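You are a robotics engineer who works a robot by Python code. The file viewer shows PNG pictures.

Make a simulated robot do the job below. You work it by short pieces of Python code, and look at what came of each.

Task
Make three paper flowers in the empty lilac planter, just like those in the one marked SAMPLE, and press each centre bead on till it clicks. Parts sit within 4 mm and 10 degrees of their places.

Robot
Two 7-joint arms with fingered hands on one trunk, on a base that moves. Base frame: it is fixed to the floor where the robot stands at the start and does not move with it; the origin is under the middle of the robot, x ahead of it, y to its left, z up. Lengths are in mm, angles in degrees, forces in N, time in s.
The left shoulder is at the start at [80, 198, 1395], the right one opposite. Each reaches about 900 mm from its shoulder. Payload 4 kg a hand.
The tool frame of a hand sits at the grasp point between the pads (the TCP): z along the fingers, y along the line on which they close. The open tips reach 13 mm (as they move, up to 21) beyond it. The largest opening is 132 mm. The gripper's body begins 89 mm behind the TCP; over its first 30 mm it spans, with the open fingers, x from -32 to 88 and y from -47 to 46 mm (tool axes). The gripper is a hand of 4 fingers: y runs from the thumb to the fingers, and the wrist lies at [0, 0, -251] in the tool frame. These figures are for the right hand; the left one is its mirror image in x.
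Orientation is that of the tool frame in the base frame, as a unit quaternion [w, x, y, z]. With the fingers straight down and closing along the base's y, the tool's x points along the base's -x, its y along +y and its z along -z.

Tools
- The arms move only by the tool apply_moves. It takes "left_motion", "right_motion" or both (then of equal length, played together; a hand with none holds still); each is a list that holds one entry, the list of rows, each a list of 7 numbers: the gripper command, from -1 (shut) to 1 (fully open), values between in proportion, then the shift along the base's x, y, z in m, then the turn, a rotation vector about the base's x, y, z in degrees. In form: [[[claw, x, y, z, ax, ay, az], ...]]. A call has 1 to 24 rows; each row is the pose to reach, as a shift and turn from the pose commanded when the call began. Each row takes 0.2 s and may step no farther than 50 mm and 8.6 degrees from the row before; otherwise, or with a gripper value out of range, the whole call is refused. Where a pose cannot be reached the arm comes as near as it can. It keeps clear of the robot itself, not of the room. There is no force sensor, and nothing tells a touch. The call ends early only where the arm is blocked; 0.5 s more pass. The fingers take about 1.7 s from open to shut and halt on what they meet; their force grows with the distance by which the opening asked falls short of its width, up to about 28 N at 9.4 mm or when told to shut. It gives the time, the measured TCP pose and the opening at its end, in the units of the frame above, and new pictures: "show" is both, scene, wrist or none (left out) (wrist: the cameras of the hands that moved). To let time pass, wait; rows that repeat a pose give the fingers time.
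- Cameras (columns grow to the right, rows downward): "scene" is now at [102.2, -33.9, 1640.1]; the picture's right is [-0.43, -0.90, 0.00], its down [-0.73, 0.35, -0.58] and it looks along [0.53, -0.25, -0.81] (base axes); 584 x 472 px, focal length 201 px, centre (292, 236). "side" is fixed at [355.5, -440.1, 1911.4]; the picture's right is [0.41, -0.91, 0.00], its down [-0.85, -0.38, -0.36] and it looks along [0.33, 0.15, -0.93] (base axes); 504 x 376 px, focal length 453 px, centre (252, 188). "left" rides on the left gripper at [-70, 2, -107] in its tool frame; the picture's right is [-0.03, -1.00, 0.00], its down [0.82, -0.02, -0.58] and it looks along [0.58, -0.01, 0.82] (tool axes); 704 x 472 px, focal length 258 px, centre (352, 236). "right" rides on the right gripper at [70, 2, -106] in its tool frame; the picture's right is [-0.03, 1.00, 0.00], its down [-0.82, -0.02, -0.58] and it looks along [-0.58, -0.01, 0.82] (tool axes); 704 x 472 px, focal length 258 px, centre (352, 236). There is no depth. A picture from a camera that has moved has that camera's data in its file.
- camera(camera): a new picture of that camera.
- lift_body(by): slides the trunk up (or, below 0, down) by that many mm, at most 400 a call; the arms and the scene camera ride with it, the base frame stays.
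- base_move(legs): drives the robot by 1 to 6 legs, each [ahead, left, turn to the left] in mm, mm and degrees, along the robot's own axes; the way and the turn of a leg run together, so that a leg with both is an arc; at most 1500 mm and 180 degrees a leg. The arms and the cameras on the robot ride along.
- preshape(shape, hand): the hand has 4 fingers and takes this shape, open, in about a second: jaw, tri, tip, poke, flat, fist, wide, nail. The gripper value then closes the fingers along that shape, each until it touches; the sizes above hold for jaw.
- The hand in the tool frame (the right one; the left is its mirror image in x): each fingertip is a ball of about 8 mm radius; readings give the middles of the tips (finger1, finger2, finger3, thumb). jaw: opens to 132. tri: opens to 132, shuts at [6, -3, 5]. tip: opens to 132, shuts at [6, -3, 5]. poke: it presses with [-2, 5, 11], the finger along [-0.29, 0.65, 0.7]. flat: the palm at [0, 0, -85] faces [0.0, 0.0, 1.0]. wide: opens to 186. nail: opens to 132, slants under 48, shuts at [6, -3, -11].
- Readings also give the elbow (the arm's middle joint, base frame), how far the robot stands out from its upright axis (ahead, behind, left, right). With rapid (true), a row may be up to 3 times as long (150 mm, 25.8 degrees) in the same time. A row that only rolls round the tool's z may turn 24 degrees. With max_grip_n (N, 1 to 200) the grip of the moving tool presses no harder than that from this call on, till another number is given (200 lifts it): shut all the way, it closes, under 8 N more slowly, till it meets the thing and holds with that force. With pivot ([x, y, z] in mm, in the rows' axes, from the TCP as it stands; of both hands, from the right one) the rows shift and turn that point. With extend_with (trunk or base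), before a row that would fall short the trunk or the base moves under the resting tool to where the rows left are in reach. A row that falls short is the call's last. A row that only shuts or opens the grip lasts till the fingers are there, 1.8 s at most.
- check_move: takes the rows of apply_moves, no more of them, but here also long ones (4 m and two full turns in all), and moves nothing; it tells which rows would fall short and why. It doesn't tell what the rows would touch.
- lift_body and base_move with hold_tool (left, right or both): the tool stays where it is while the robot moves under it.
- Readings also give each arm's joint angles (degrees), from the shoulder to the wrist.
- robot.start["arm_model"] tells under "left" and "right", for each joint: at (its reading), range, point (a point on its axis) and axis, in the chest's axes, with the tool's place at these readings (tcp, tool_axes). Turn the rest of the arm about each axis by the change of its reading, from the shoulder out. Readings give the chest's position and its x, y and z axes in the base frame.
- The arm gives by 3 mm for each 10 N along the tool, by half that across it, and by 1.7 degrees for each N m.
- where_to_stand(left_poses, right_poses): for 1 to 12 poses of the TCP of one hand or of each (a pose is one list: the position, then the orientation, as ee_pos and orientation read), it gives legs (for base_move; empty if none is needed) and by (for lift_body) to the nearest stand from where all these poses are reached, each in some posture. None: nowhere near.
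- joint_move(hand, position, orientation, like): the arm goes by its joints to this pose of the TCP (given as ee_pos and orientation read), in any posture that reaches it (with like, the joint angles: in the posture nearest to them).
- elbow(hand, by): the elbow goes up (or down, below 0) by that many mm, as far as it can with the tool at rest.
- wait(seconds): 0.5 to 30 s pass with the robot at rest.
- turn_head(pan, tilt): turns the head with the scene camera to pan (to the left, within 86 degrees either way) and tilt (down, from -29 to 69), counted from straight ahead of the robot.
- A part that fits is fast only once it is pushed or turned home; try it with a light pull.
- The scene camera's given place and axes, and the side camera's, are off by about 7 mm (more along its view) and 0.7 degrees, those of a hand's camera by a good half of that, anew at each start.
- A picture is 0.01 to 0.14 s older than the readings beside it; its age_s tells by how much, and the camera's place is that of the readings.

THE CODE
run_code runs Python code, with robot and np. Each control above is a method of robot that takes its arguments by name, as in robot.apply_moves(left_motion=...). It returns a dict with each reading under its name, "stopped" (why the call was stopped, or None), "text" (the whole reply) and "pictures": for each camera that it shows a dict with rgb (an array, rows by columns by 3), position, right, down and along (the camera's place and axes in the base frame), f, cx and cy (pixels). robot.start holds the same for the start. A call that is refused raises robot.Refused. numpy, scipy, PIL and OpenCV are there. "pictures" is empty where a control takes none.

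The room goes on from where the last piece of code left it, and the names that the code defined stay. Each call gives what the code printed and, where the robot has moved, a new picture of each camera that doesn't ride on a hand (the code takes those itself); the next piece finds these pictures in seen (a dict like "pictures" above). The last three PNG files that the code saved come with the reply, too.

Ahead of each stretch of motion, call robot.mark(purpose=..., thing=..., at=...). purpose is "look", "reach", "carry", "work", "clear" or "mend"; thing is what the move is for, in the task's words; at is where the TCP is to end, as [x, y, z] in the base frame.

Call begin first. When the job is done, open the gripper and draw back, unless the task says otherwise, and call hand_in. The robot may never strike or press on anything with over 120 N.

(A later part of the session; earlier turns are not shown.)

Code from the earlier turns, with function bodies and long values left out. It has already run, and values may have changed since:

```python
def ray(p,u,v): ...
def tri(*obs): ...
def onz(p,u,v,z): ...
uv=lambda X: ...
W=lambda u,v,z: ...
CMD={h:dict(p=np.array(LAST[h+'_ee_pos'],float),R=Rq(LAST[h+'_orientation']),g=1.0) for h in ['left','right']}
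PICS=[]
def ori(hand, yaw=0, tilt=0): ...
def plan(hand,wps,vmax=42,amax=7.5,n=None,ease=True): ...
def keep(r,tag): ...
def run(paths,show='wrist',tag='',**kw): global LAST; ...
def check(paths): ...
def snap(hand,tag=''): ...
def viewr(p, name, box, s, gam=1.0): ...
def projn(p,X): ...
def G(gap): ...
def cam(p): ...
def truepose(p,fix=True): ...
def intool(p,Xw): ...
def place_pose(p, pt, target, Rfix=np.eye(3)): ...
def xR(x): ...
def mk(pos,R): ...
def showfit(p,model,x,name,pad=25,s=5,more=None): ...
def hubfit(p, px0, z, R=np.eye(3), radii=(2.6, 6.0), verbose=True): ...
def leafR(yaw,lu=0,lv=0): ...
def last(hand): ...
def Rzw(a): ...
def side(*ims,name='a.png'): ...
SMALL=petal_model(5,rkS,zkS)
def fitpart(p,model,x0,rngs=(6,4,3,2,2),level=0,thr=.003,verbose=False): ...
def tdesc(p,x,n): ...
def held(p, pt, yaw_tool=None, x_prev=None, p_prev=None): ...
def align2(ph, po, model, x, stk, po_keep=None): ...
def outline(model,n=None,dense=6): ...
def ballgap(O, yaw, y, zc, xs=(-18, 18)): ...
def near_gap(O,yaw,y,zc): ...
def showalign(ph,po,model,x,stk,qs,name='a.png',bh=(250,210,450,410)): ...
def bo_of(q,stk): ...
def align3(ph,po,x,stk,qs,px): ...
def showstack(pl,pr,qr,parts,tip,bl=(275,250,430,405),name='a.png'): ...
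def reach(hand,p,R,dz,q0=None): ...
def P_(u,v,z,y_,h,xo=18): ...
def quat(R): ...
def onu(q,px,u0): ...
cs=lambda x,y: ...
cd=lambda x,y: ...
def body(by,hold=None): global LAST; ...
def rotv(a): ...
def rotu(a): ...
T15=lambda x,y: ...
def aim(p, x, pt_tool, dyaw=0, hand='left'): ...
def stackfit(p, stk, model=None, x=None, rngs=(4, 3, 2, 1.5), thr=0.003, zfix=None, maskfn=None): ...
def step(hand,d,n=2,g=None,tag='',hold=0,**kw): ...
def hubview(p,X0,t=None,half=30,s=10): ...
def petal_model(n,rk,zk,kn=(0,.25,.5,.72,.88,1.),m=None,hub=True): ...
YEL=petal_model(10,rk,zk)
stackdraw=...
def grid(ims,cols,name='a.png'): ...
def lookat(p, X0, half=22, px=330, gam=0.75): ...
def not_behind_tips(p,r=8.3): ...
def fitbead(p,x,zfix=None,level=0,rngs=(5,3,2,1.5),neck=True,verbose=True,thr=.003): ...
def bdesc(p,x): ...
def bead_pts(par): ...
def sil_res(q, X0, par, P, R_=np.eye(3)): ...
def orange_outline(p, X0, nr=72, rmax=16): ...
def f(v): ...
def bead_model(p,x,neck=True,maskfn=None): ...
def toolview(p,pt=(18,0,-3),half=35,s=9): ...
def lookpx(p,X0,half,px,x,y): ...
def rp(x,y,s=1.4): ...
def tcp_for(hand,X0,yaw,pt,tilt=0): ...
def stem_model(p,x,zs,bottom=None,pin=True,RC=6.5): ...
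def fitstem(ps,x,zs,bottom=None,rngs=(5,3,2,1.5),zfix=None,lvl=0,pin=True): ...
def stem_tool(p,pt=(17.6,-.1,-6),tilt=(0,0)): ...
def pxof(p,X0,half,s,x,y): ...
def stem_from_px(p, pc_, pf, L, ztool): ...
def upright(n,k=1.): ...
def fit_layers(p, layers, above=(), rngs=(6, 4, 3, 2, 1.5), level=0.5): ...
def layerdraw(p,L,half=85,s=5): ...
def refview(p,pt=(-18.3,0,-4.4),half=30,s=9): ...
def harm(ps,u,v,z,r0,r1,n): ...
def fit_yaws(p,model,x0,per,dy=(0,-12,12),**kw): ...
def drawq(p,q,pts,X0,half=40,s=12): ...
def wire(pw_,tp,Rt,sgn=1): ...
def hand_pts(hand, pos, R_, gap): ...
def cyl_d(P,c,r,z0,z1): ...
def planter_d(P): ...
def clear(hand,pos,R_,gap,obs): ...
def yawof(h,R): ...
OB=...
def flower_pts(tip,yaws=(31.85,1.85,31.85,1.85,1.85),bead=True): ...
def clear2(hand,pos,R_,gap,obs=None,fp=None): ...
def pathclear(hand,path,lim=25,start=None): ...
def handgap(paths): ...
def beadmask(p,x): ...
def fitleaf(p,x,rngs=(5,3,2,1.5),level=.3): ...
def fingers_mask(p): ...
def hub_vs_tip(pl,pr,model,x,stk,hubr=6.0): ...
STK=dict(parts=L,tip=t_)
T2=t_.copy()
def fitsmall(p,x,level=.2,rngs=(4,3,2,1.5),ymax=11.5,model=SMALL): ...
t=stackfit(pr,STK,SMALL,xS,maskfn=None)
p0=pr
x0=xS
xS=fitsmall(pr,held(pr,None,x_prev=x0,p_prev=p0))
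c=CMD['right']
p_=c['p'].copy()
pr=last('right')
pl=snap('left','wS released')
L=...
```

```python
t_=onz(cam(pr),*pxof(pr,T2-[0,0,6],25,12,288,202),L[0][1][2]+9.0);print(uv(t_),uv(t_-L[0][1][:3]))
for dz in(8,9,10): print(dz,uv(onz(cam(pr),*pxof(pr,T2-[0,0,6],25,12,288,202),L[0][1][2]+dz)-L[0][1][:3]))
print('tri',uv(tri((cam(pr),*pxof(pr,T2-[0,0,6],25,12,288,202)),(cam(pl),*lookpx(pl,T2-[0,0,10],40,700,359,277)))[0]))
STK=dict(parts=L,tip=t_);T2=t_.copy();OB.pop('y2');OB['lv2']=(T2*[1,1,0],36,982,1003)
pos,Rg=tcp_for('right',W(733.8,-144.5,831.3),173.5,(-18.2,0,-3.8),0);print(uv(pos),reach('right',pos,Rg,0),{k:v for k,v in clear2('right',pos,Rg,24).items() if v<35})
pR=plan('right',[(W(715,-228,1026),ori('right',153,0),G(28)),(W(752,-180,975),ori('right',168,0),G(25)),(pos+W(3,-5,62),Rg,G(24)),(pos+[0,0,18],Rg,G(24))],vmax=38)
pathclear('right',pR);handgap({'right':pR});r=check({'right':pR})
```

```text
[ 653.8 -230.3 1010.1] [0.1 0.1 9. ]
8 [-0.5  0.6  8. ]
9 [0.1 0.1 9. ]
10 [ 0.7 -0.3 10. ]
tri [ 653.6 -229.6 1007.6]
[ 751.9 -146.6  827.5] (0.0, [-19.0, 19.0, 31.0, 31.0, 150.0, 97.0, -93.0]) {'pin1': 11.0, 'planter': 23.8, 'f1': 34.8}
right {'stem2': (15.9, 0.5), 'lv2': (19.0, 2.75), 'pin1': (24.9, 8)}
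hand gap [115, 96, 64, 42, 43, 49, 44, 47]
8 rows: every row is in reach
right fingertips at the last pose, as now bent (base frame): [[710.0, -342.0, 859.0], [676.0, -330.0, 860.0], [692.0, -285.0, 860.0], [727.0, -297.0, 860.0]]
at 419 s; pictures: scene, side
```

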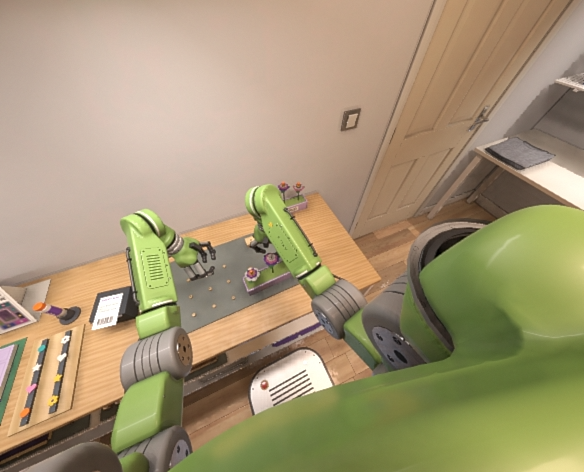

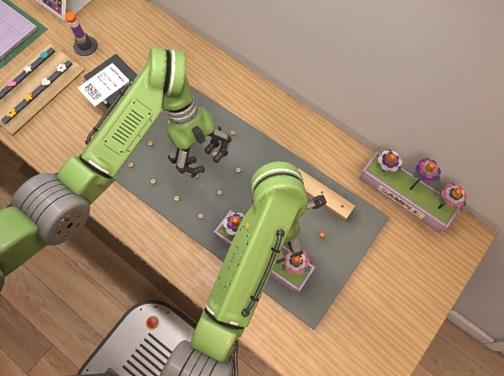

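```python
robot.mark(purpose='reach',thing='yellow ring for the tall flower',at=pos.tolist())
r=run({'right':pR},tag='y2 hover')
pr=last('right');xY=fit_yaws(pr,YEL,mk(W(733.8,-144.5,831.3),leafR(-6.5)),36,dy=(0,-4,4),level=1);print(tdesc(pr,xY,10),pr['tips'].tolist())
Hh=hubfit(pr,projn(cam(pr),xY[:3]),831.3);print(np.round(intool(pr,Hh),1))
side(showfit(pr,YEL,xY,None,45,5),viewr(pr,None,(0,0,704,472),1.5,.7))
```

```text
right t 421.1 uvz [ 754.  -147.   849.7] err [ 2.1 -0.4  4.2] rot [0.06, 0.34, -0.08] gap 23.8 q [-19.3, 17.2, 33.7, 34.6, 147.7, 103.5, -96.0] chest 1400.1
inliers 144 / 148
tool [-20.3, -0.8, 17.5] tilt x,y [0.9, 0.0] petal from tool x -0.2 | hub [ 733.9 -144.1  831.6] lean u,v [1.2, -0.1] yaw -6.4 [[18.8, 20.5, -11.3], [-18.0, 20.0, -10.5], [-18.2, -20.0, -11.1], [17.7, -21.3, -11.5]]
hubfit [ 733.6 -144.1  831.3] edge offs px [0.02, -0.43] med 0.13 n 72
[-20.6  -0.8  17.8]
at 421 s; pictures: scene, side, a.png
```

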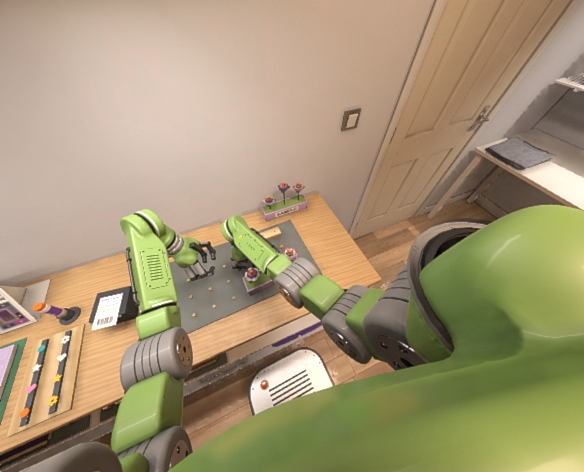

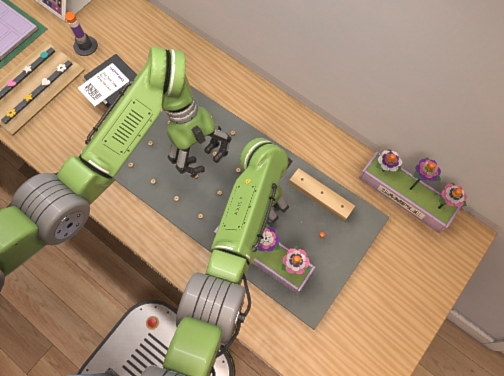

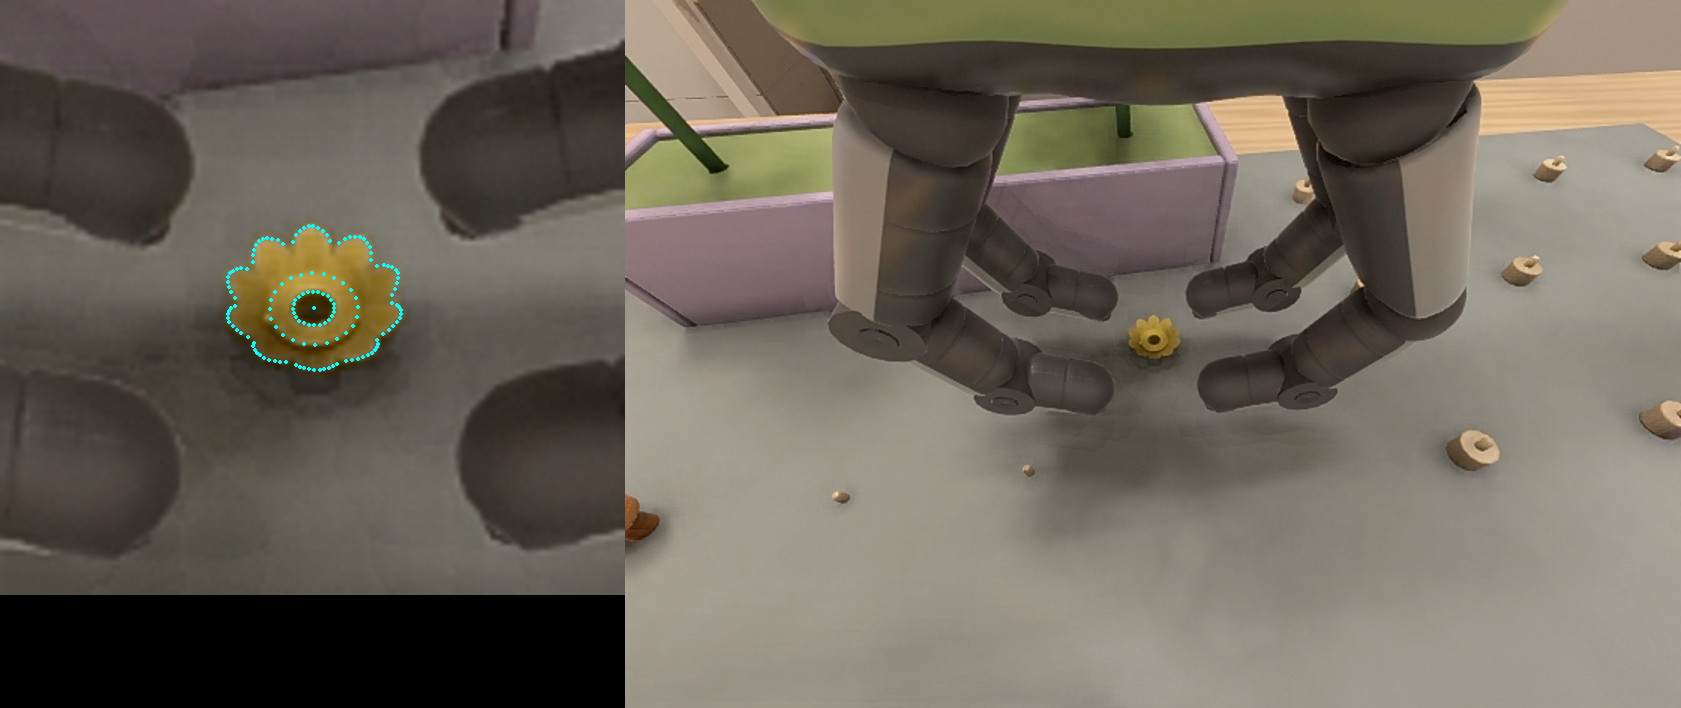

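```python
pos,Rg=aim(pr,xY,(-18.0,-.2,-3.4),0,'right');print(uv(pos-CMD['right']['p']))
r=run({'right':plan('right',[(pos+[0,0,11],Rg),(pos,Rg)],n=3,ease=False)},tag='y2 down')
pr=last('right');xY=fitpart(pr,YEL,xY,level=1);print(tdesc(pr,xY,10),pr['tips'].tolist())
Hh=hubfit(pr,projn(cam(pr),xY[:3]),831.3);print(np.round(intool(pr,Hh),1))
side(showfit(pr,YEL,xY,None,45,6))
```

```text
[ -2.3   0.8 -20.9]
right t 422.1 uvz [ 750.4 -146.5  828.4] err [ 0.8 -0.7  3.8] rot [0.04, 0.23, -0.08] gap 23.8 q [-19.5, 18.5, 30.0, 33.9, 149.8, 99.0, -93.8] chest 1400.1
tool [-16.8, -0.6, -4.9] tilt x,y [0.8, 0.0] petal from tool x 0.1 | hub [ 733.6 -144.5  833.5] lean u,v [0.9, -0.2] yaw -6.7 [[18.8, 20.5, -11.3], [-18.0, 20.0, -10.5], [-18.2, -20.0, -11.1], [17.7, -21.3, -11.5]]
hubfit [ 731.4 -144.2  831.3] edge offs px [0.11, -0.31] med 0.11 n 72
[-18.9  -0.6  -2.6]
at 422 s; pictures: scene, side, a.png
```

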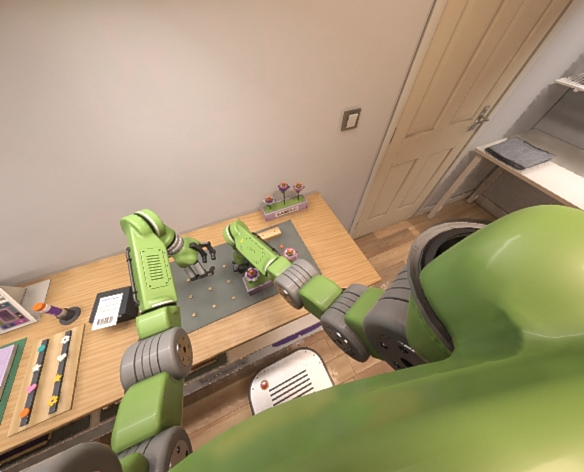

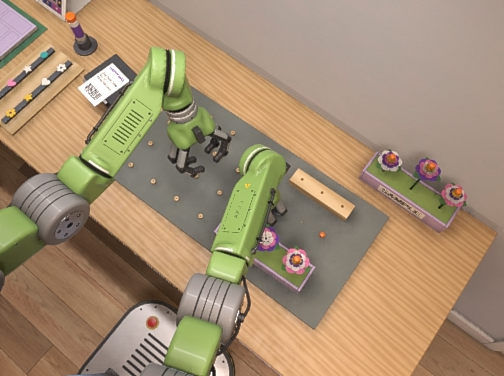

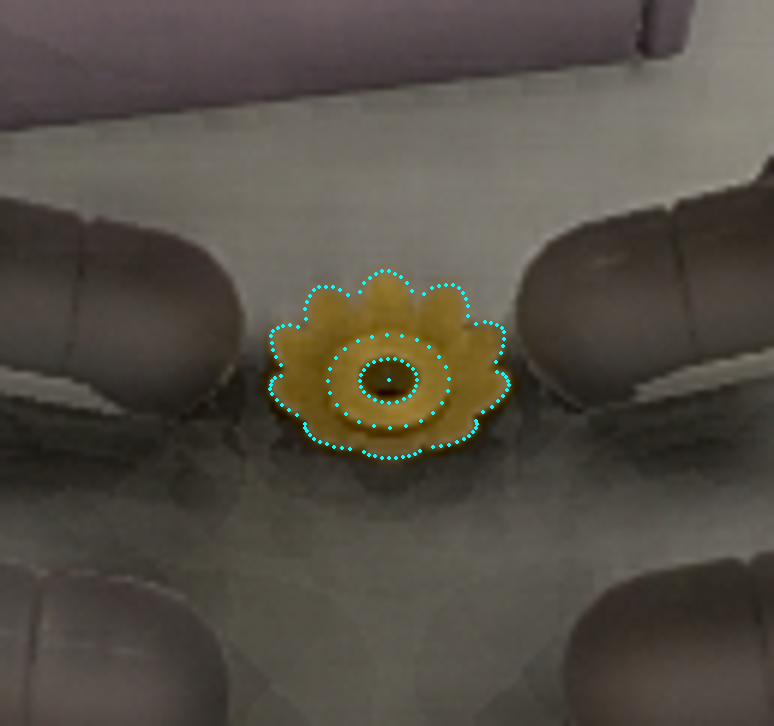

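```python
c=CMD['right'];tp,Rt=truepose(pr);pos=c['p']+Rt@np.array([0,-.4,.4]);xY[:3]=(xY[:3]+Hh)/2
r=run({'right':[(pos,c['R'],G(11))]*5},tag='y2 shut',max_grip_n=1.5)
pr=last('right');xY=fitsmall(pr,xY,ymax=7,model=YEL);print(tdesc(pr,xY,10),pr['tips'].tolist())
side(showfit(pr,YEL,xY,None,45,6))
```

```text
right t 428.0 uvz [ 750.5 -146.5  828.5] err [ 0.9 -1.2  4.3] rot [0.04, 0.23, -0.08] gap 17.8 q [-19.4, 18.6, 29.9, 33.8, 149.8, 99.0, -93.9] chest 1400.1
tool [-18.8, -0.0, -3.9] tilt x,y [-2.1, -0.5] petal from tool x -0.6 | hub [ 731.7 -144.8  832.7] lean u,v [-1.9, 0.7] yaw -5.9 [[18.3, 15.5, -12.5], [-18.5, 15.6, -11.1], [-17.8, -15.4, -10.9], [17.5, -17.5, -11.3]]
at 428 s; pictures: scene, side, a.png
```

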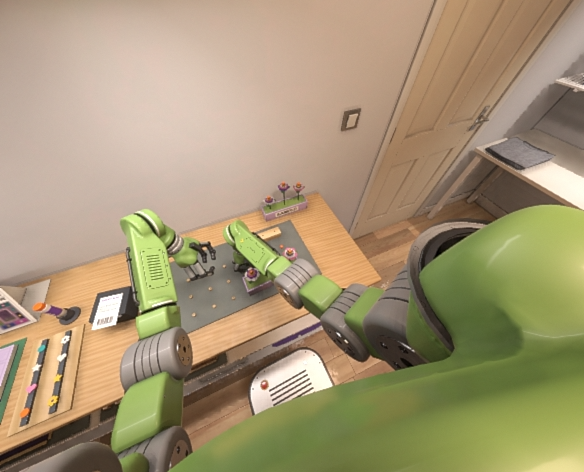

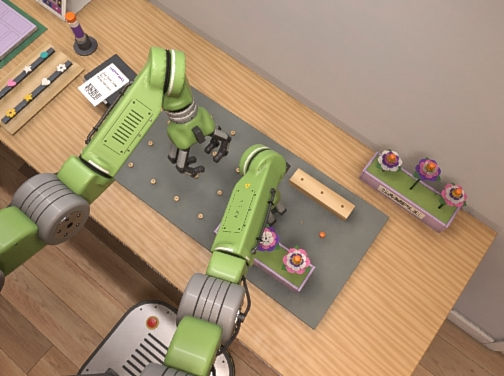

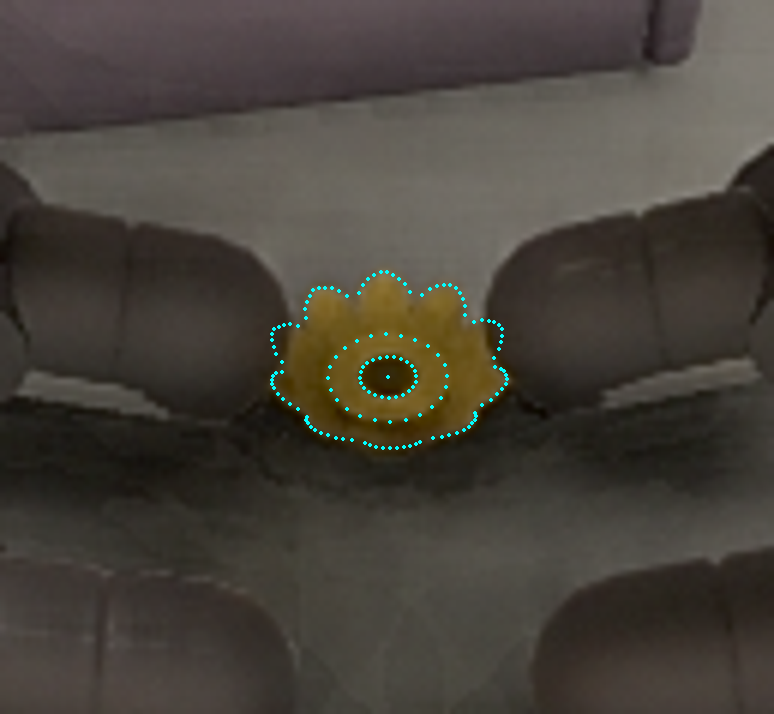

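```python
c=CMD['right'];p0=pr;x0=xY
robot.mark(purpose='carry',thing='yellow ring for the tall flower',at=(T2-[0,0,3]).tolist())
r=run({'right':[(c['p']+[0,0,z],c['R'],c['g']) for z in(2,6,12)]},tag='y2 lift')
pr=last('right');xY=fitsmall(pr,held(pr,None,x_prev=x0,p_prev=p0),ymax=7,model=YEL);print(tdesc(pr,xY,10),pr['tips'].tolist())
side(showfit(pr,YEL,xY,None,45,6),toolview(pr,(-18,0,-2),64,6))
```

```text
right t 429.7 uvz [ 749.7 -146.1  839.3] err [ 0.1 -0.8  3.1] rot [0.04, 0.23, -0.08] gap 15.1 q [-19.6, 17.3, 32.2, 34.8, 148.7, 101.5, -94.8] chest 1400.0
tool [2.3, 0.8, -25.9] tilt x,y [-18.7, -4.8] petal from tool x -10.8 | hub [ 752.4 -145.9  864.5] lean u,v [-17.9, 7.0] yaw 4.2 [[18.7, 14.8, -11.4], [-17.7, 15.2, -11.0], [-17.4, -15.4, -10.6], [18.2, -16.3, -11.3]]
at 430 s; pictures: scene, side, a.png
```

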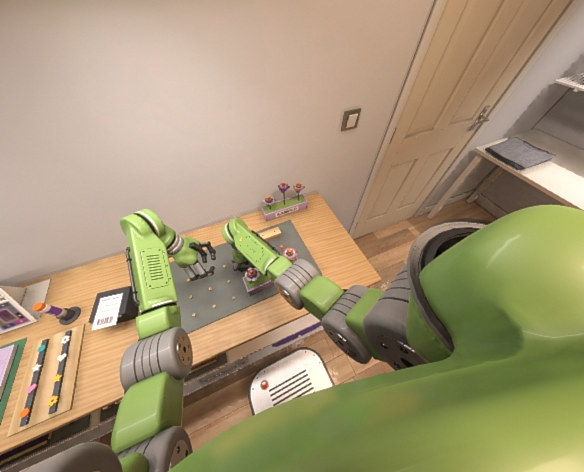

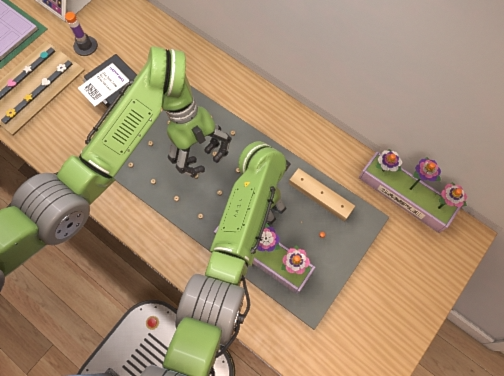

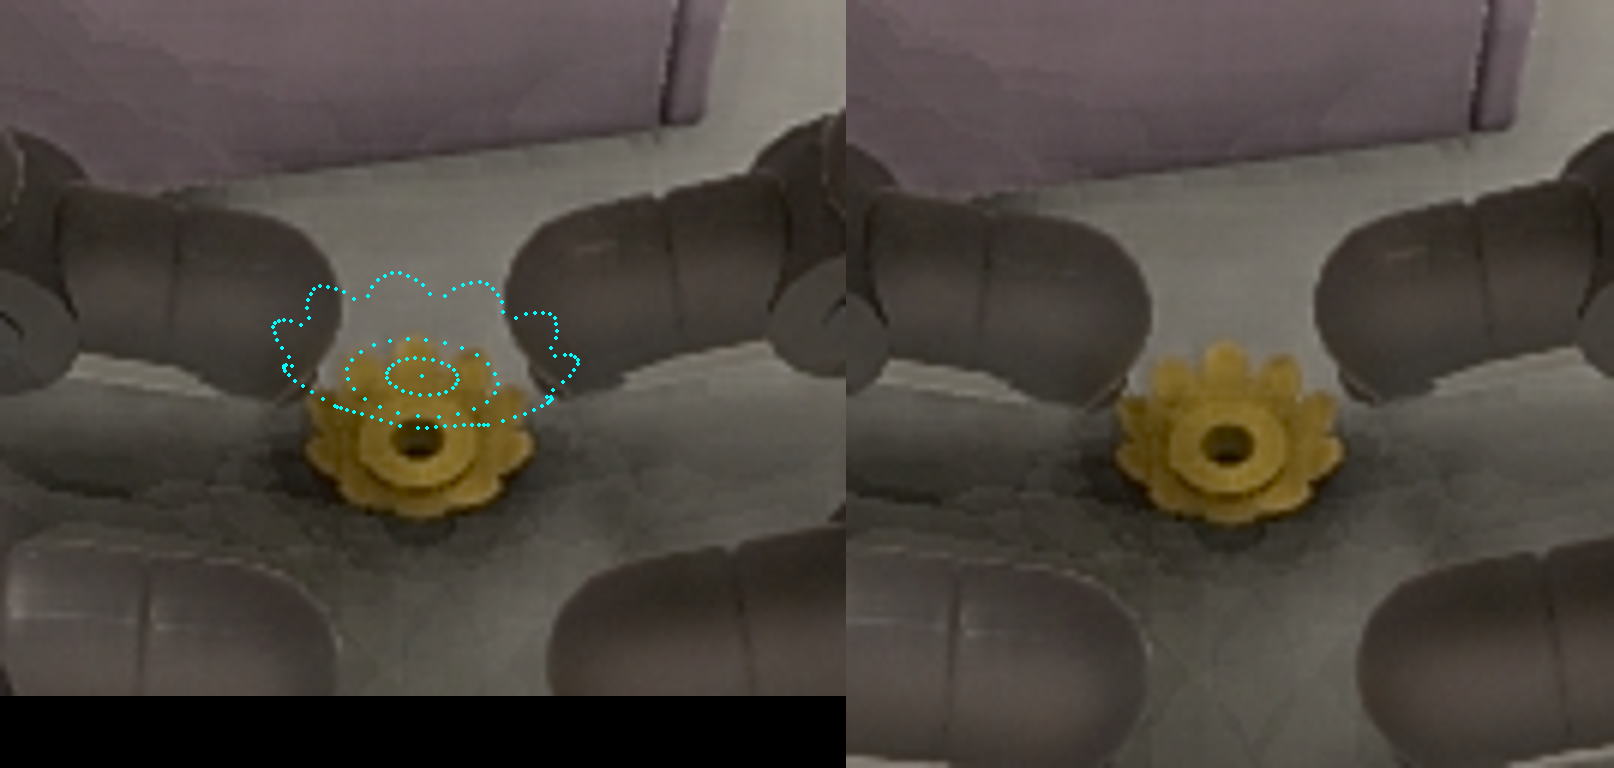

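```python
r=robot.camera(camera='right');print(r.keys());keep(r,'y2 left behind');pr=last('right')
print(r['text'][:600])
xY=fit_yaws(pr,YEL,mk(W(733.8,-144.5,831.3),leafR(-6.5)),36,dy=(0,-4,4),level=1);print(tdesc(pr,xY,10))
Hh=hubfit(pr,projn(cam(pr),xY[:3]),831.3);print(np.round(intool(pr,Hh),1))
grid([toolview(PICS[i],(-2,0,-5),70,4) for i in(-4,-3,-2,-1)]+[toolview(PICS[i],(0,0,-5),70,4) for i in(55,62)],3)
print([(PICS[i]['i'],PICS[i]['tag']) for i in(-4,-3,-2,-1)])
for p in PICS[52:63]:
    if p['hand']=='right': print(p['i'],p['tag'],uv(p['tp']),p['tips'].tolist())
```

```text
dict_keys(['stopped', 'text', 'taken', 'pictures'])
taken
inliers 129 / 148
tool [-17.3, 0.6, 5.8] tilt x,y [0.1, 0.1] petal from tool x -0.3 | hub [ 733.1 -143.5  832.8] lean u,v [0.2, -0.0] yaw -6.4
hubfit [ 731.8 -143.4  831.3] edge offs px [0.08, -0.46] med 0.12 n 72
[-18.6   0.6   7.2]
[(367, 'y2 down'), (368, 'y2 shut'), (369, 'y2 lift'), (370, 'y2 left behind')]
52 at_y3 [ 810.7 -381.4  827.2] [[18.0, 22.4, -10.5], [-17.6, 22.3, -11.0], [-17.8, -21.5, -11.1], [17.9, -22.1, -10.4]]
53 grip_y3 [ 807.5 -383.2  827.2] [[17.9, 14.8, -10.8], [-18.0, 13.8, -11.1], [-17.9, -13.6, -11.3], [17.5, -17.4, -11.6]]
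54 grip_y3 [ 807.5 -383.2  827.2] [[17.9, 14.8, -10.8], [-18.0, 13.8, -11.1], [-17.9, -13.6, -11.3], [17.5, -17.4, -11.6]]
55 up_y3 [ 809.9 -384.1  835. ] [[18.5, 13.9, -11.1], [-17.5, 12.5, -10.4], [-18.7, -11.4, -12.1], [17.7, -15.9, -11.0]]
62 y3 held [ 810.1 -383.8  834.9] [[18.0, 15.5, -10.1], [-17.5, 12.5, -10.4], [-18.7, -11.4, -12.1], [17.4, -15.1, -10.5]]
at 430 s; pictures: a.png
```

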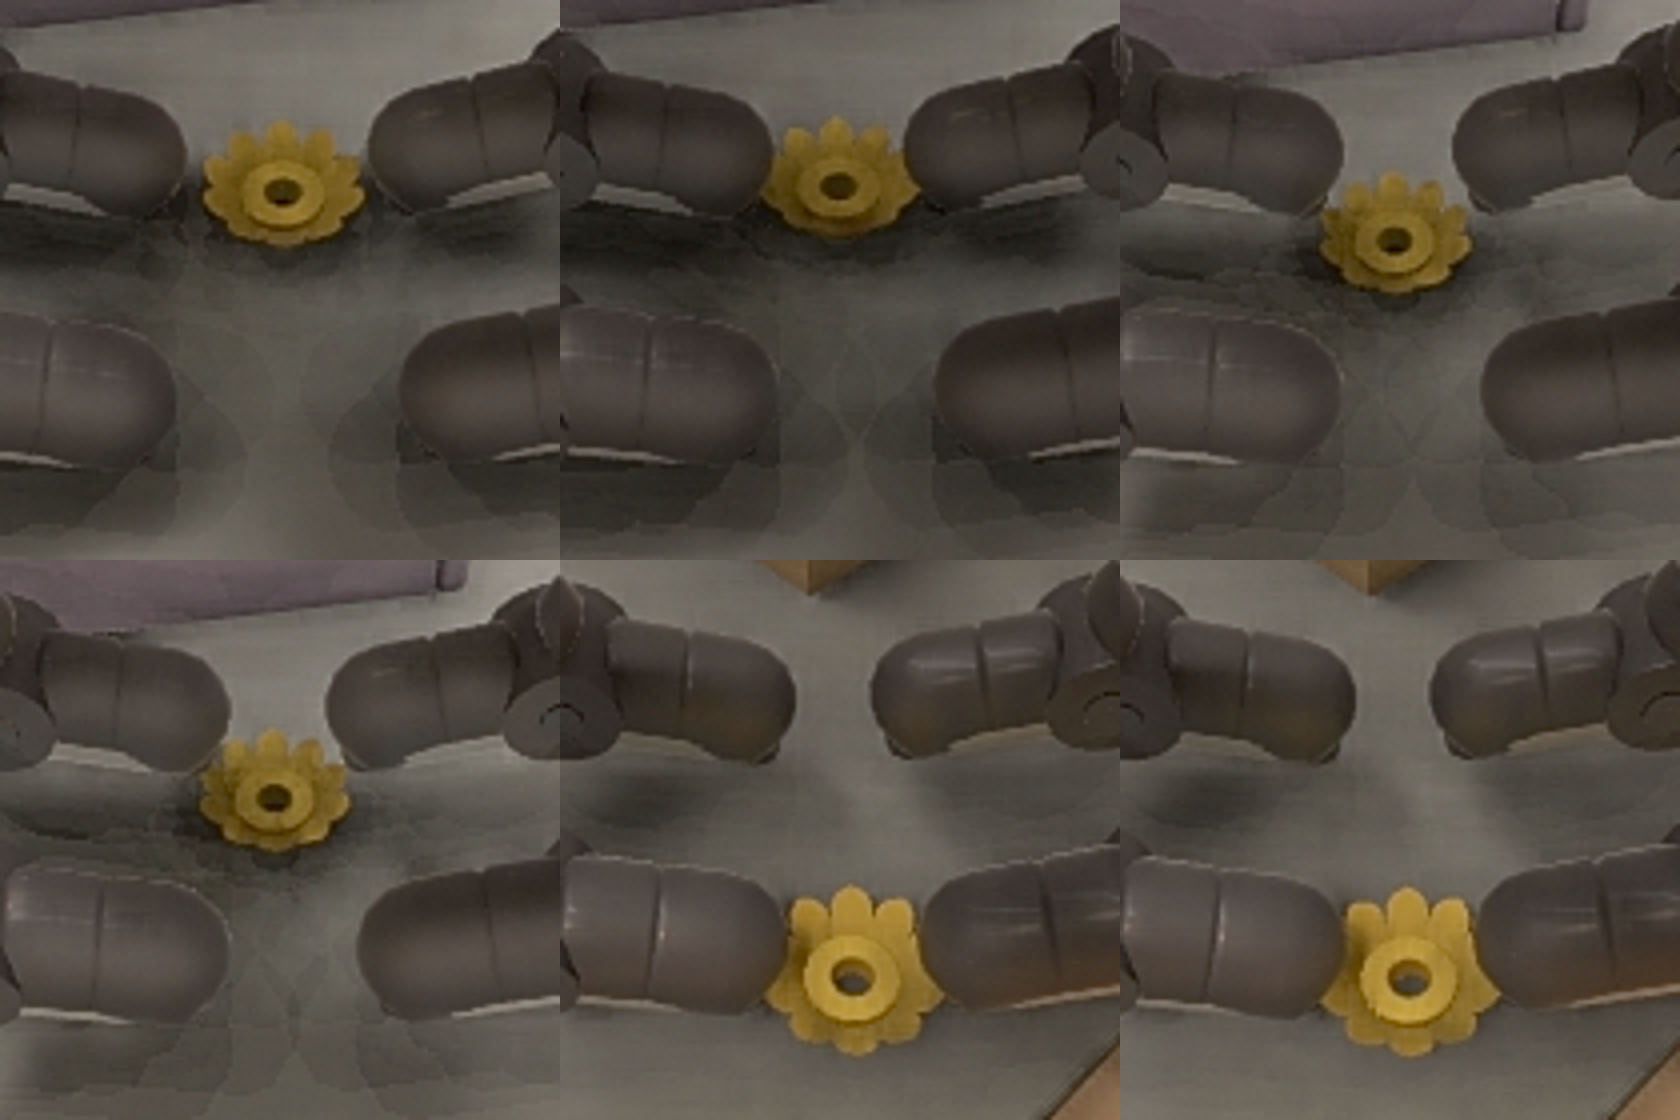

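```python
c=CMD['right'];xY[:3]=(xY[:3]+Hh)/2;e=intool(pr,xY[:3]);print(e);tp,Rt=truepose(pr)
pos=c['p']+Rt@np.array([e[0]+18,e[1]+.1,0]);pos[2]=c['p'][2]-10.7
robot.mark(purpose='mend',thing='yellow ring for the tall flower',at=pos.tolist())
r=run({'right':[(c['p'],c['R'],G(23)),(pos+[0,0,5],c['R'],G(23)),(pos,c['R'],G(22))]},tag='y2 down2',max_grip_n=200)
pr=last('right');xY=fitpart(pr,YEL,xY,level=1);print(tdesc(pr,xY,10),pr['tips'].tolist())
Hh=hubfit(pr,projn(cam(pr),xY[:3]),831.3);print(np.round(intool(pr,Hh),1))
grid([toolview(PICS[i],(-18,0,-3),45,8) for i in(367,-1)],2)
```

```text
[-17.9   0.6   6.5]
right t 431.4 uvz [ 751.5 -146.4  829.4] err [ 1.9 -0.4  3.9] rot [0.06, 0.34, -0.08] gap 21.8 q [-19.5, 18.7, 29.9, 33.8, 149.6, 99.3, -93.9] chest 1400.0
tool [-18.5, 0.3, -3.5] tilt x,y [1.0, 0.1] petal from tool x 0.1 | hub [ 732.6 -143.7  833.5] lean u,v [1.1, -0.2] yaw -6.6 [[17.7, 18.7, -11.0], [-17.5, 18.5, -10.8], [-17.6, -18.8, -10.8], [17.4, -17.7, -11.0]]
hubfit [ 730.5 -143.4  831.3] edge offs px [0.11, -0.32] med 0.11 n 72
[-20.6   0.3  -1.3]
at 431 s; pictures: scene, side, a.png
```

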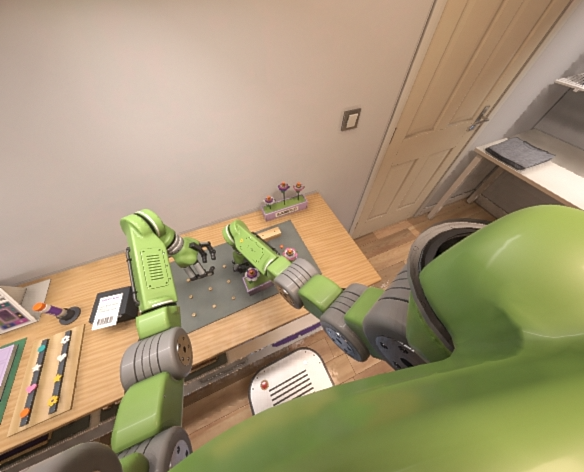

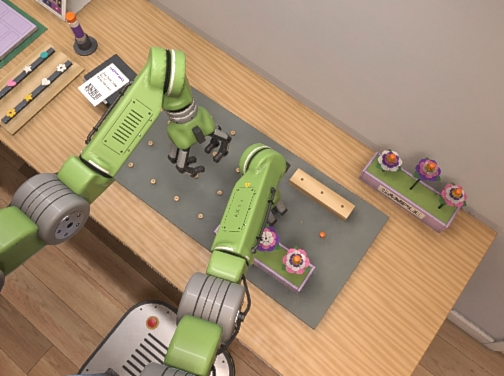

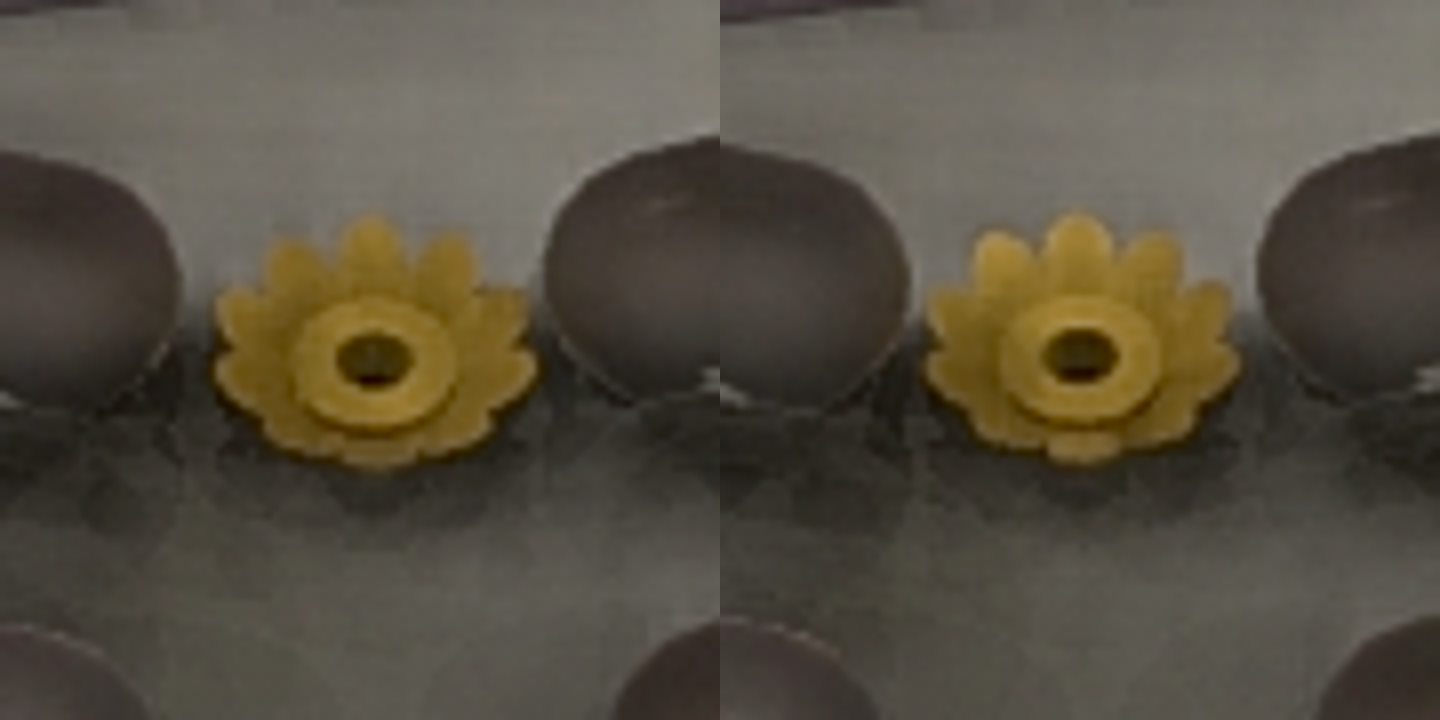

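```python
c=CMD['right'];tp,Rt=truepose(pr);pos=c['p']+Rt@np.array([-1.1,.2,0]);xY[:3]=(xY[:3]+Hh)/2
r=run({'right':[(pos,c['R'],G(18))]+[(pos,c['R'],G(10))]*3},tag='y2 shut2',max_grip_n=2.2)
pr=last('right');xY=fitsmall(pr,xY,ymax=7,model=YEL);print(tdesc(pr,xY,10),pr['tips'].tolist())
grid([toolview(PICS[i],(-18,0,-3),45,8) for i in(368,-1)],2)
```

```text
right t 437.1 uvz [ 750.3 -146.1  829.6] err [1.8 0.  4.1] rot [0.04, 0.23, -0.08] gap 16.1 q [-19.6, 18.3, 30.3, 34.1, 149.6, 99.5, -94.0] chest 1400.1
tool [-19.2, 0.1, -1.5] tilt x,y [-1.2, -0.4] petal from tool x 0.1 | hub [ 731.1 -143.8  831.9] lean u,v [-1.0, 0.4] yaw -6.7 [[17.1, 14.7, -12.0], [-17.9, 15.1, -11.3], [-18.8, -14.8, -10.5], [17.5, -16.5, -11.5]]
at 437 s; pictures: scene, side, a.png
```

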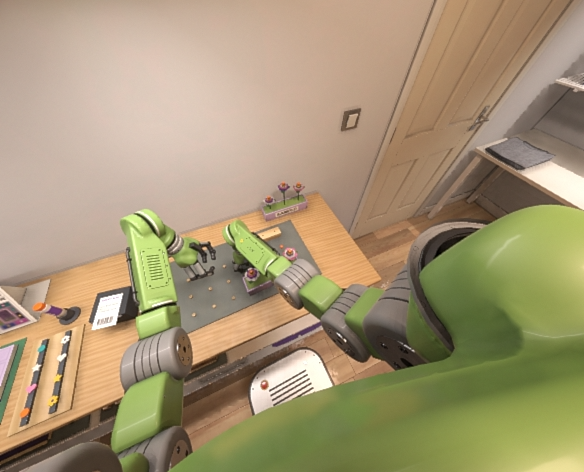

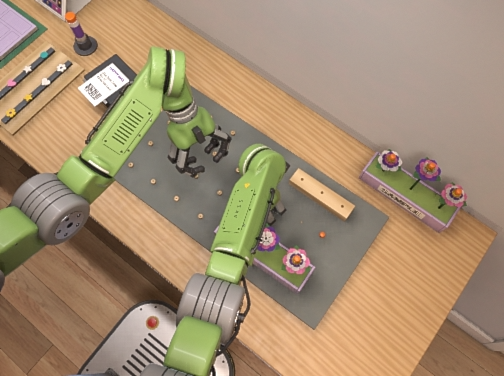

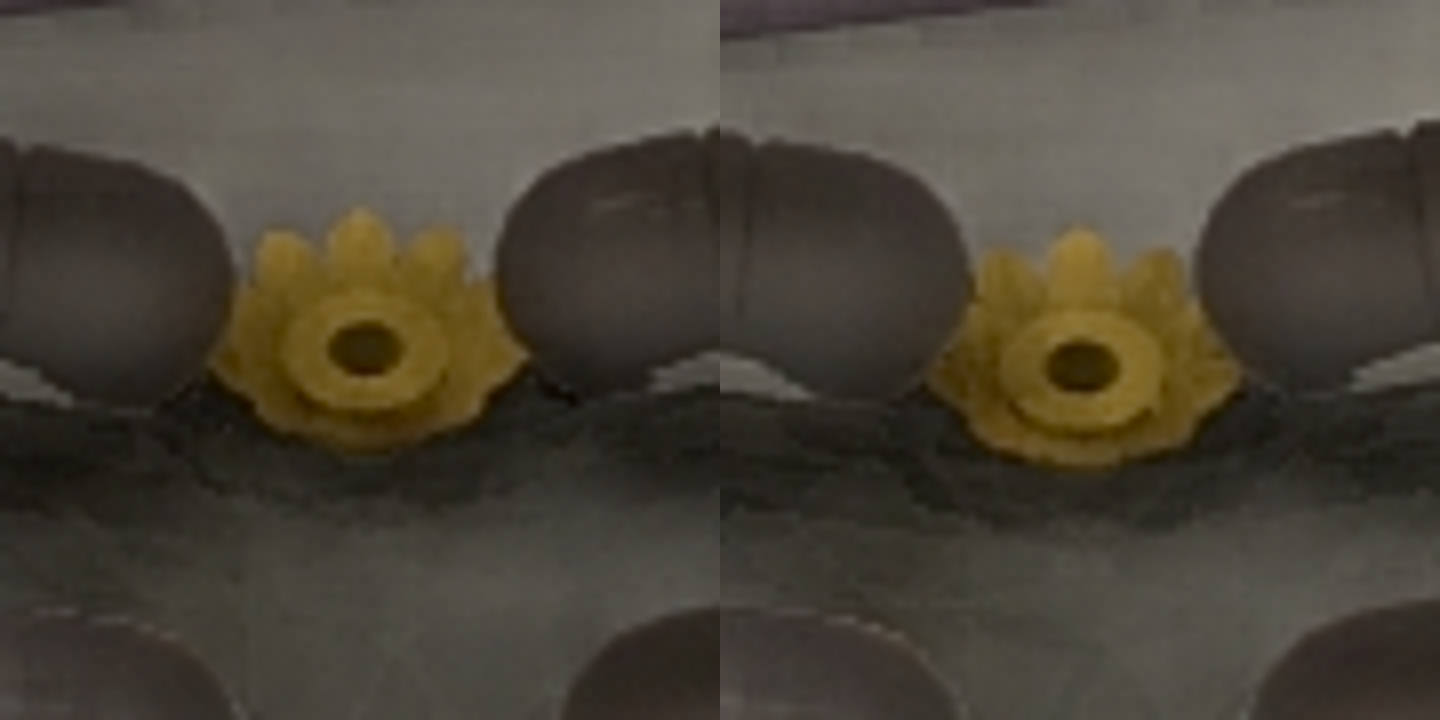

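```python
c=CMD['right'];p0=pr;x0=xY
robot.mark(purpose='carry',thing='yellow ring for the tall flower',at=(T2-[0,0,3]).tolist())
r=run({'right':[(c['p']+[0,0,z],c['R'],c['g']) for z in(.8,1.6,2.4,3.4,5,9)]},tag='y2 lift2')
pr=last('right');xY=fitsmall(pr,held(pr,None,x_prev=x0,p_prev=p0),ymax=7,model=YEL);print(tdesc(pr,xY,10),pr['tips'].tolist())
grid([toolview(PICS[i],(-18,0,-3),45,8) for i in(-2,-1)],2)
```

```text
right t 439.3 uvz [ 749.3 -145.5  838.5] err [0.9 0.6 4. ] rot [0.04, 0.23, -0.08] gap 16.2 q [-19.5, 16.9, 32.3, 35.1, 148.7, 101.5, -94.9] chest 1400.1
tool [-21.3, 0.1, 1.1] tilt x,y [-0.5, -0.5] petal from tool x -0.1 | hub [ 726.8 -144.9  838.1] lean u,v [-0.2, 0.5] yaw -6.4 [[17.1, 14.7, -12.0], [-17.9, 15.1, -11.3], [-18.8, -14.8, -10.5], [17.5, -16.5, -11.5]]
at 440 s; pictures: scene, side, a.png
```

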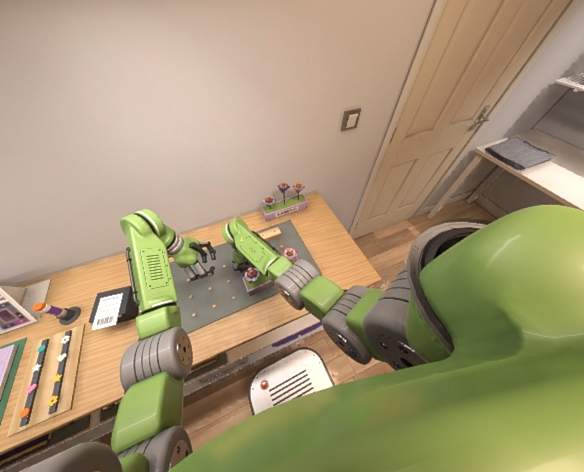

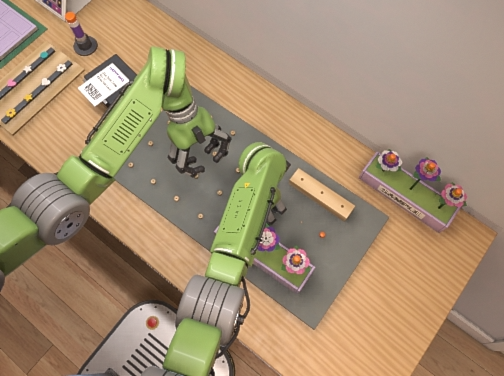

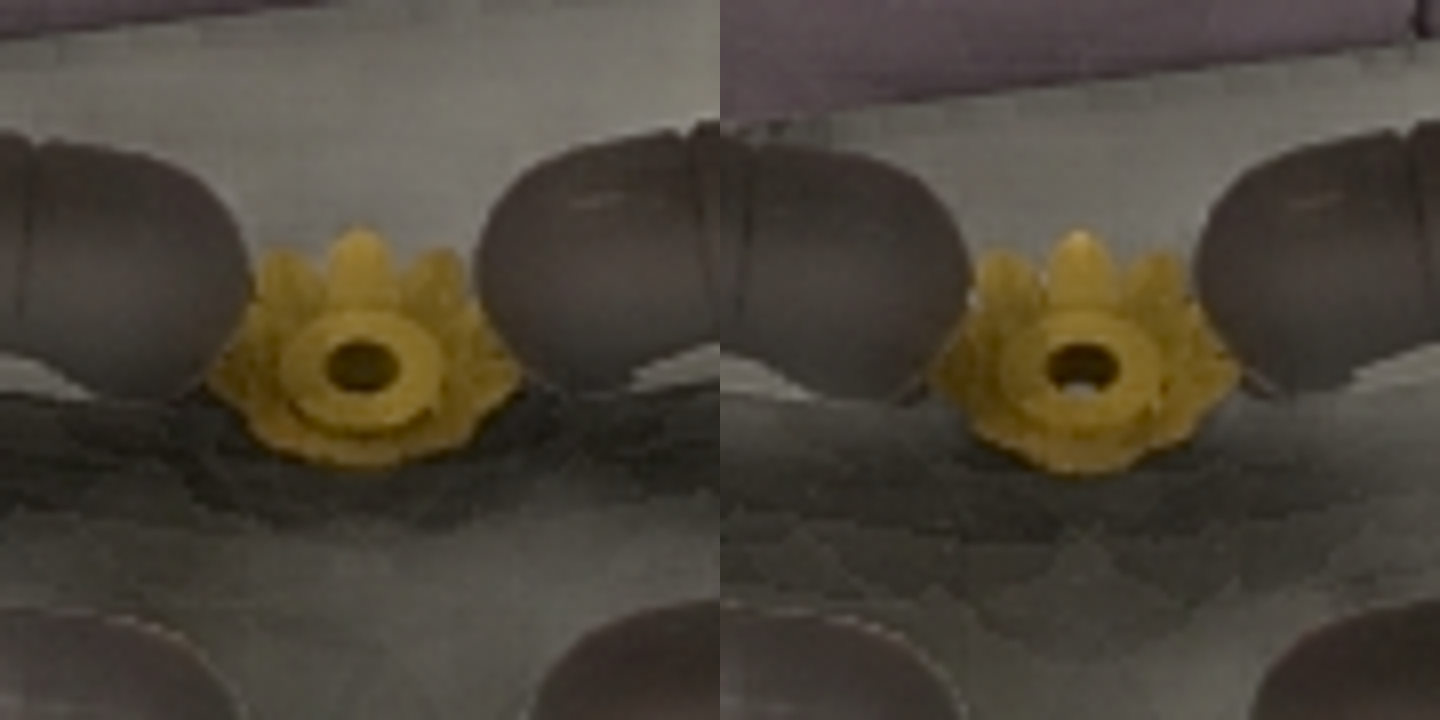

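```python
c=CMD['right'];p0=pr;tp,Rt=truepose(pr);q=cam(pr);o,d=ray(q,*projn(q,xY[:3]));xY[:3]=o+d*((-2.0-(o-tp)@Rt[:,2])/(d@Rt[:,2]));print(intool(pr,xY[:3]));x0=xY
T2[2]=1008.8
pos,Rg=place_pose(pr,xY[:3],T2+[0,0,13],leafR(147.3-180,-1.2,-1.2)@xR(xY).T)
path=plan('right',[(c['p']+W(4,-4,60),None),(W(750,-180,985),ori('right',163,0)),(pos+W(45,14,12),Rg),(pos+W(10,2,7),Rg),(pos,Rg)],vmax=32)
pathclear('right',path);handgap({'right':path});print([np.round(uv(a[0])).tolist() for a in path])
r=run({'right':path},tag='y2 over')
pr=last('right');pl=snap('left','y2 over');xY=fitsmall(pr,held(pr,None,x_prev=x0,p_prev=p0),ymax=7,model=YEL);print(tdesc(pr,xY,10),pr['tips'].tolist())
t=stackfit(pr,STK,YEL,xY)
side(stackdraw(pr,STK,t,(YEL,xY),65,6),lookat(pl,T2,25,750))
```

```text
[-18.6   0.1  -2. ]
right {'stem2': (7.0, 10), 'lv2': (13.6, 10), 'pin1': (20.8, 0.25), 'planter': (23.0, 0.25)}
hand gap [45, 45, 49, 42, 45, 62, 92, 114, 131, 133]
[[750.0, -146.0, 853.0], [752.0, -149.0, 883.0], [753.0, -153.0, 914.0], [752.0, -162.0, 945.0], [751.0, -174.0, 973.0], [747.0, -188.0, 997.0], [732.0, -211.0, 1019.0], [711.0, -227.0, 1027.0], [681.0, -237.0, 1023.0], [670.0, -239.0, 1015.0]]
right t 444.0 uvz [ 672.7 -240.8 1017.4] err [ 2.7 -1.7  2.2] rot [0.25, -0.11, 0.26] gap 14.5 q [-9.6, -22.0, 79.1, 56.1, 123.8, 145.3, -104.6] chest 1400.4
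tool [-21.6, 0.1, 2.2] tilt x,y [0.6, 1.6] petal from tool x -2.1 | hub [ 655.8 -229.3 1016.4] lean u,v [-1.7, -3.5] yaw -30.4 [[18.6, 14.5, -12.2], [-17.9, 15.1, -11.3], [-18.8, -14.8, -10.5], [18.0, -14.7, -12.4]]
  stack right tip [655.75, -229.58, 1009.3] inl 193 / 352 tip-hub [-0.05, -0.24, -7.06]
at 444 s; pictures: scene, side, a.png
```

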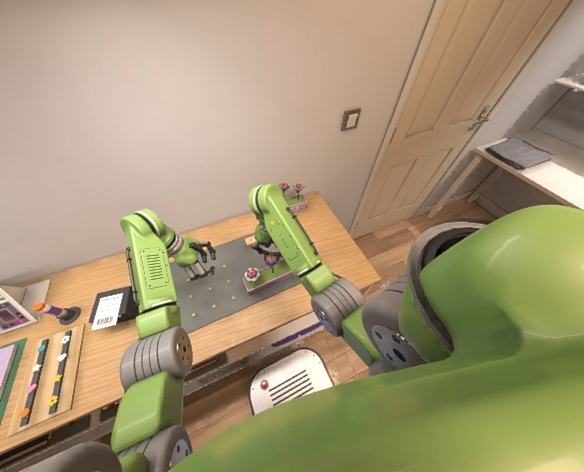

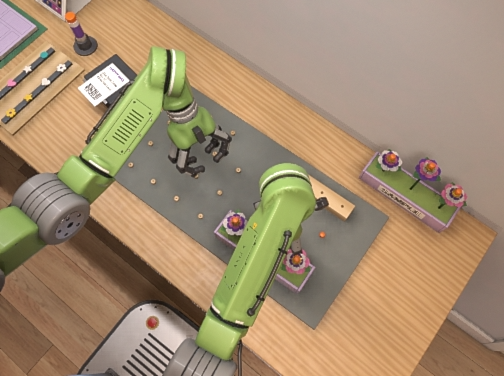

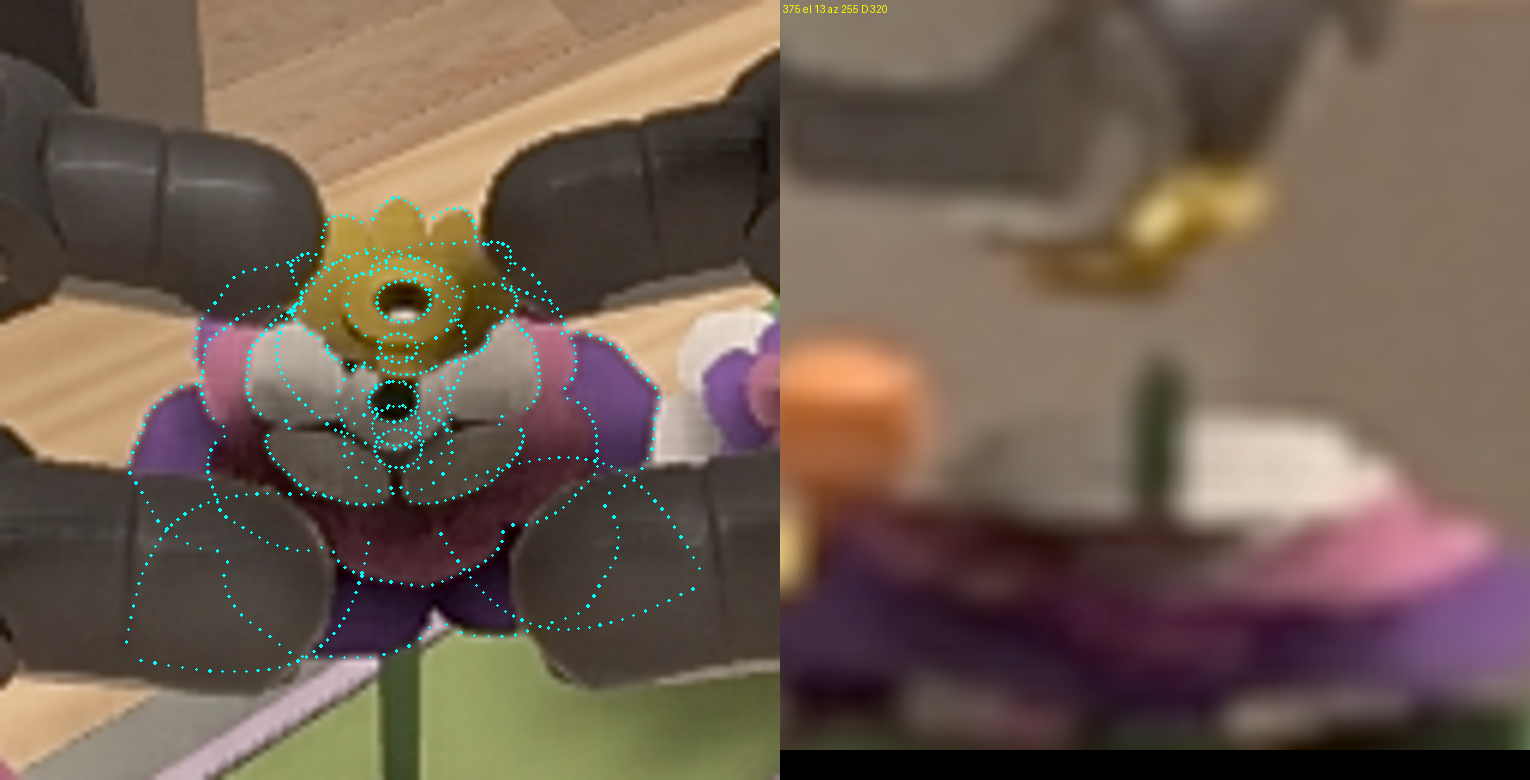

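```python
p0=pr;x0=xY;tp,Rt=truepose(pr);hb=tp+Rt@np.array([-18.3,0,-1.8])
pos,Rg=place_pose(pr,hb,hb+W(-3.1,1.6,-4.2),Rzw(-2.0))
r=run({'right':plan('right',[(pos,Rg)],n=2,ease=False)},tag='y2 near')
pr=last('right');pl=snap('left','y2 near');xY=fitsmall(pr,held(pr,None,x_prev=x0,p_prev=p0),ymax=7,model=YEL);print(tdesc(pr,xY,10),pr['tips'].tolist())
t=stackfit(pr,STK,YEL,xY)
side(hubview(pr,xY[:3],t,28,13),lookat(pl,T2,25,750))
```

```text
right t 444.9 uvz [ 667.8 -239.2 1013.5] err [ 1.3 -1.1  2.5] rot [0.12, 0.11, 0.01] gap 14.5 q [-9.9, -22.7, 78.2, 57.5, 123.9, 145.1, -102.1] chest 1400.4
tool [-19.0, 0.2, -0.9] tilt x,y [-3.3, 0.1] petal from tool x -0.8 | hub [ 652.2 -229.2 1015.3] lean u,v [-3.8, 0.1] yaw -34.0 [[18.6, 14.5, -12.2], [-17.9, 15.1, -11.3], [-18.8, -14.8, -10.5], [18.0, -14.7, -12.4]]
  stack right tip [654.15, -229.69, 1010.37] inl 210 / 367 tip-hub [1.93, -0.45, -4.96]
at 445 s; pictures: scene, side, a.png
```

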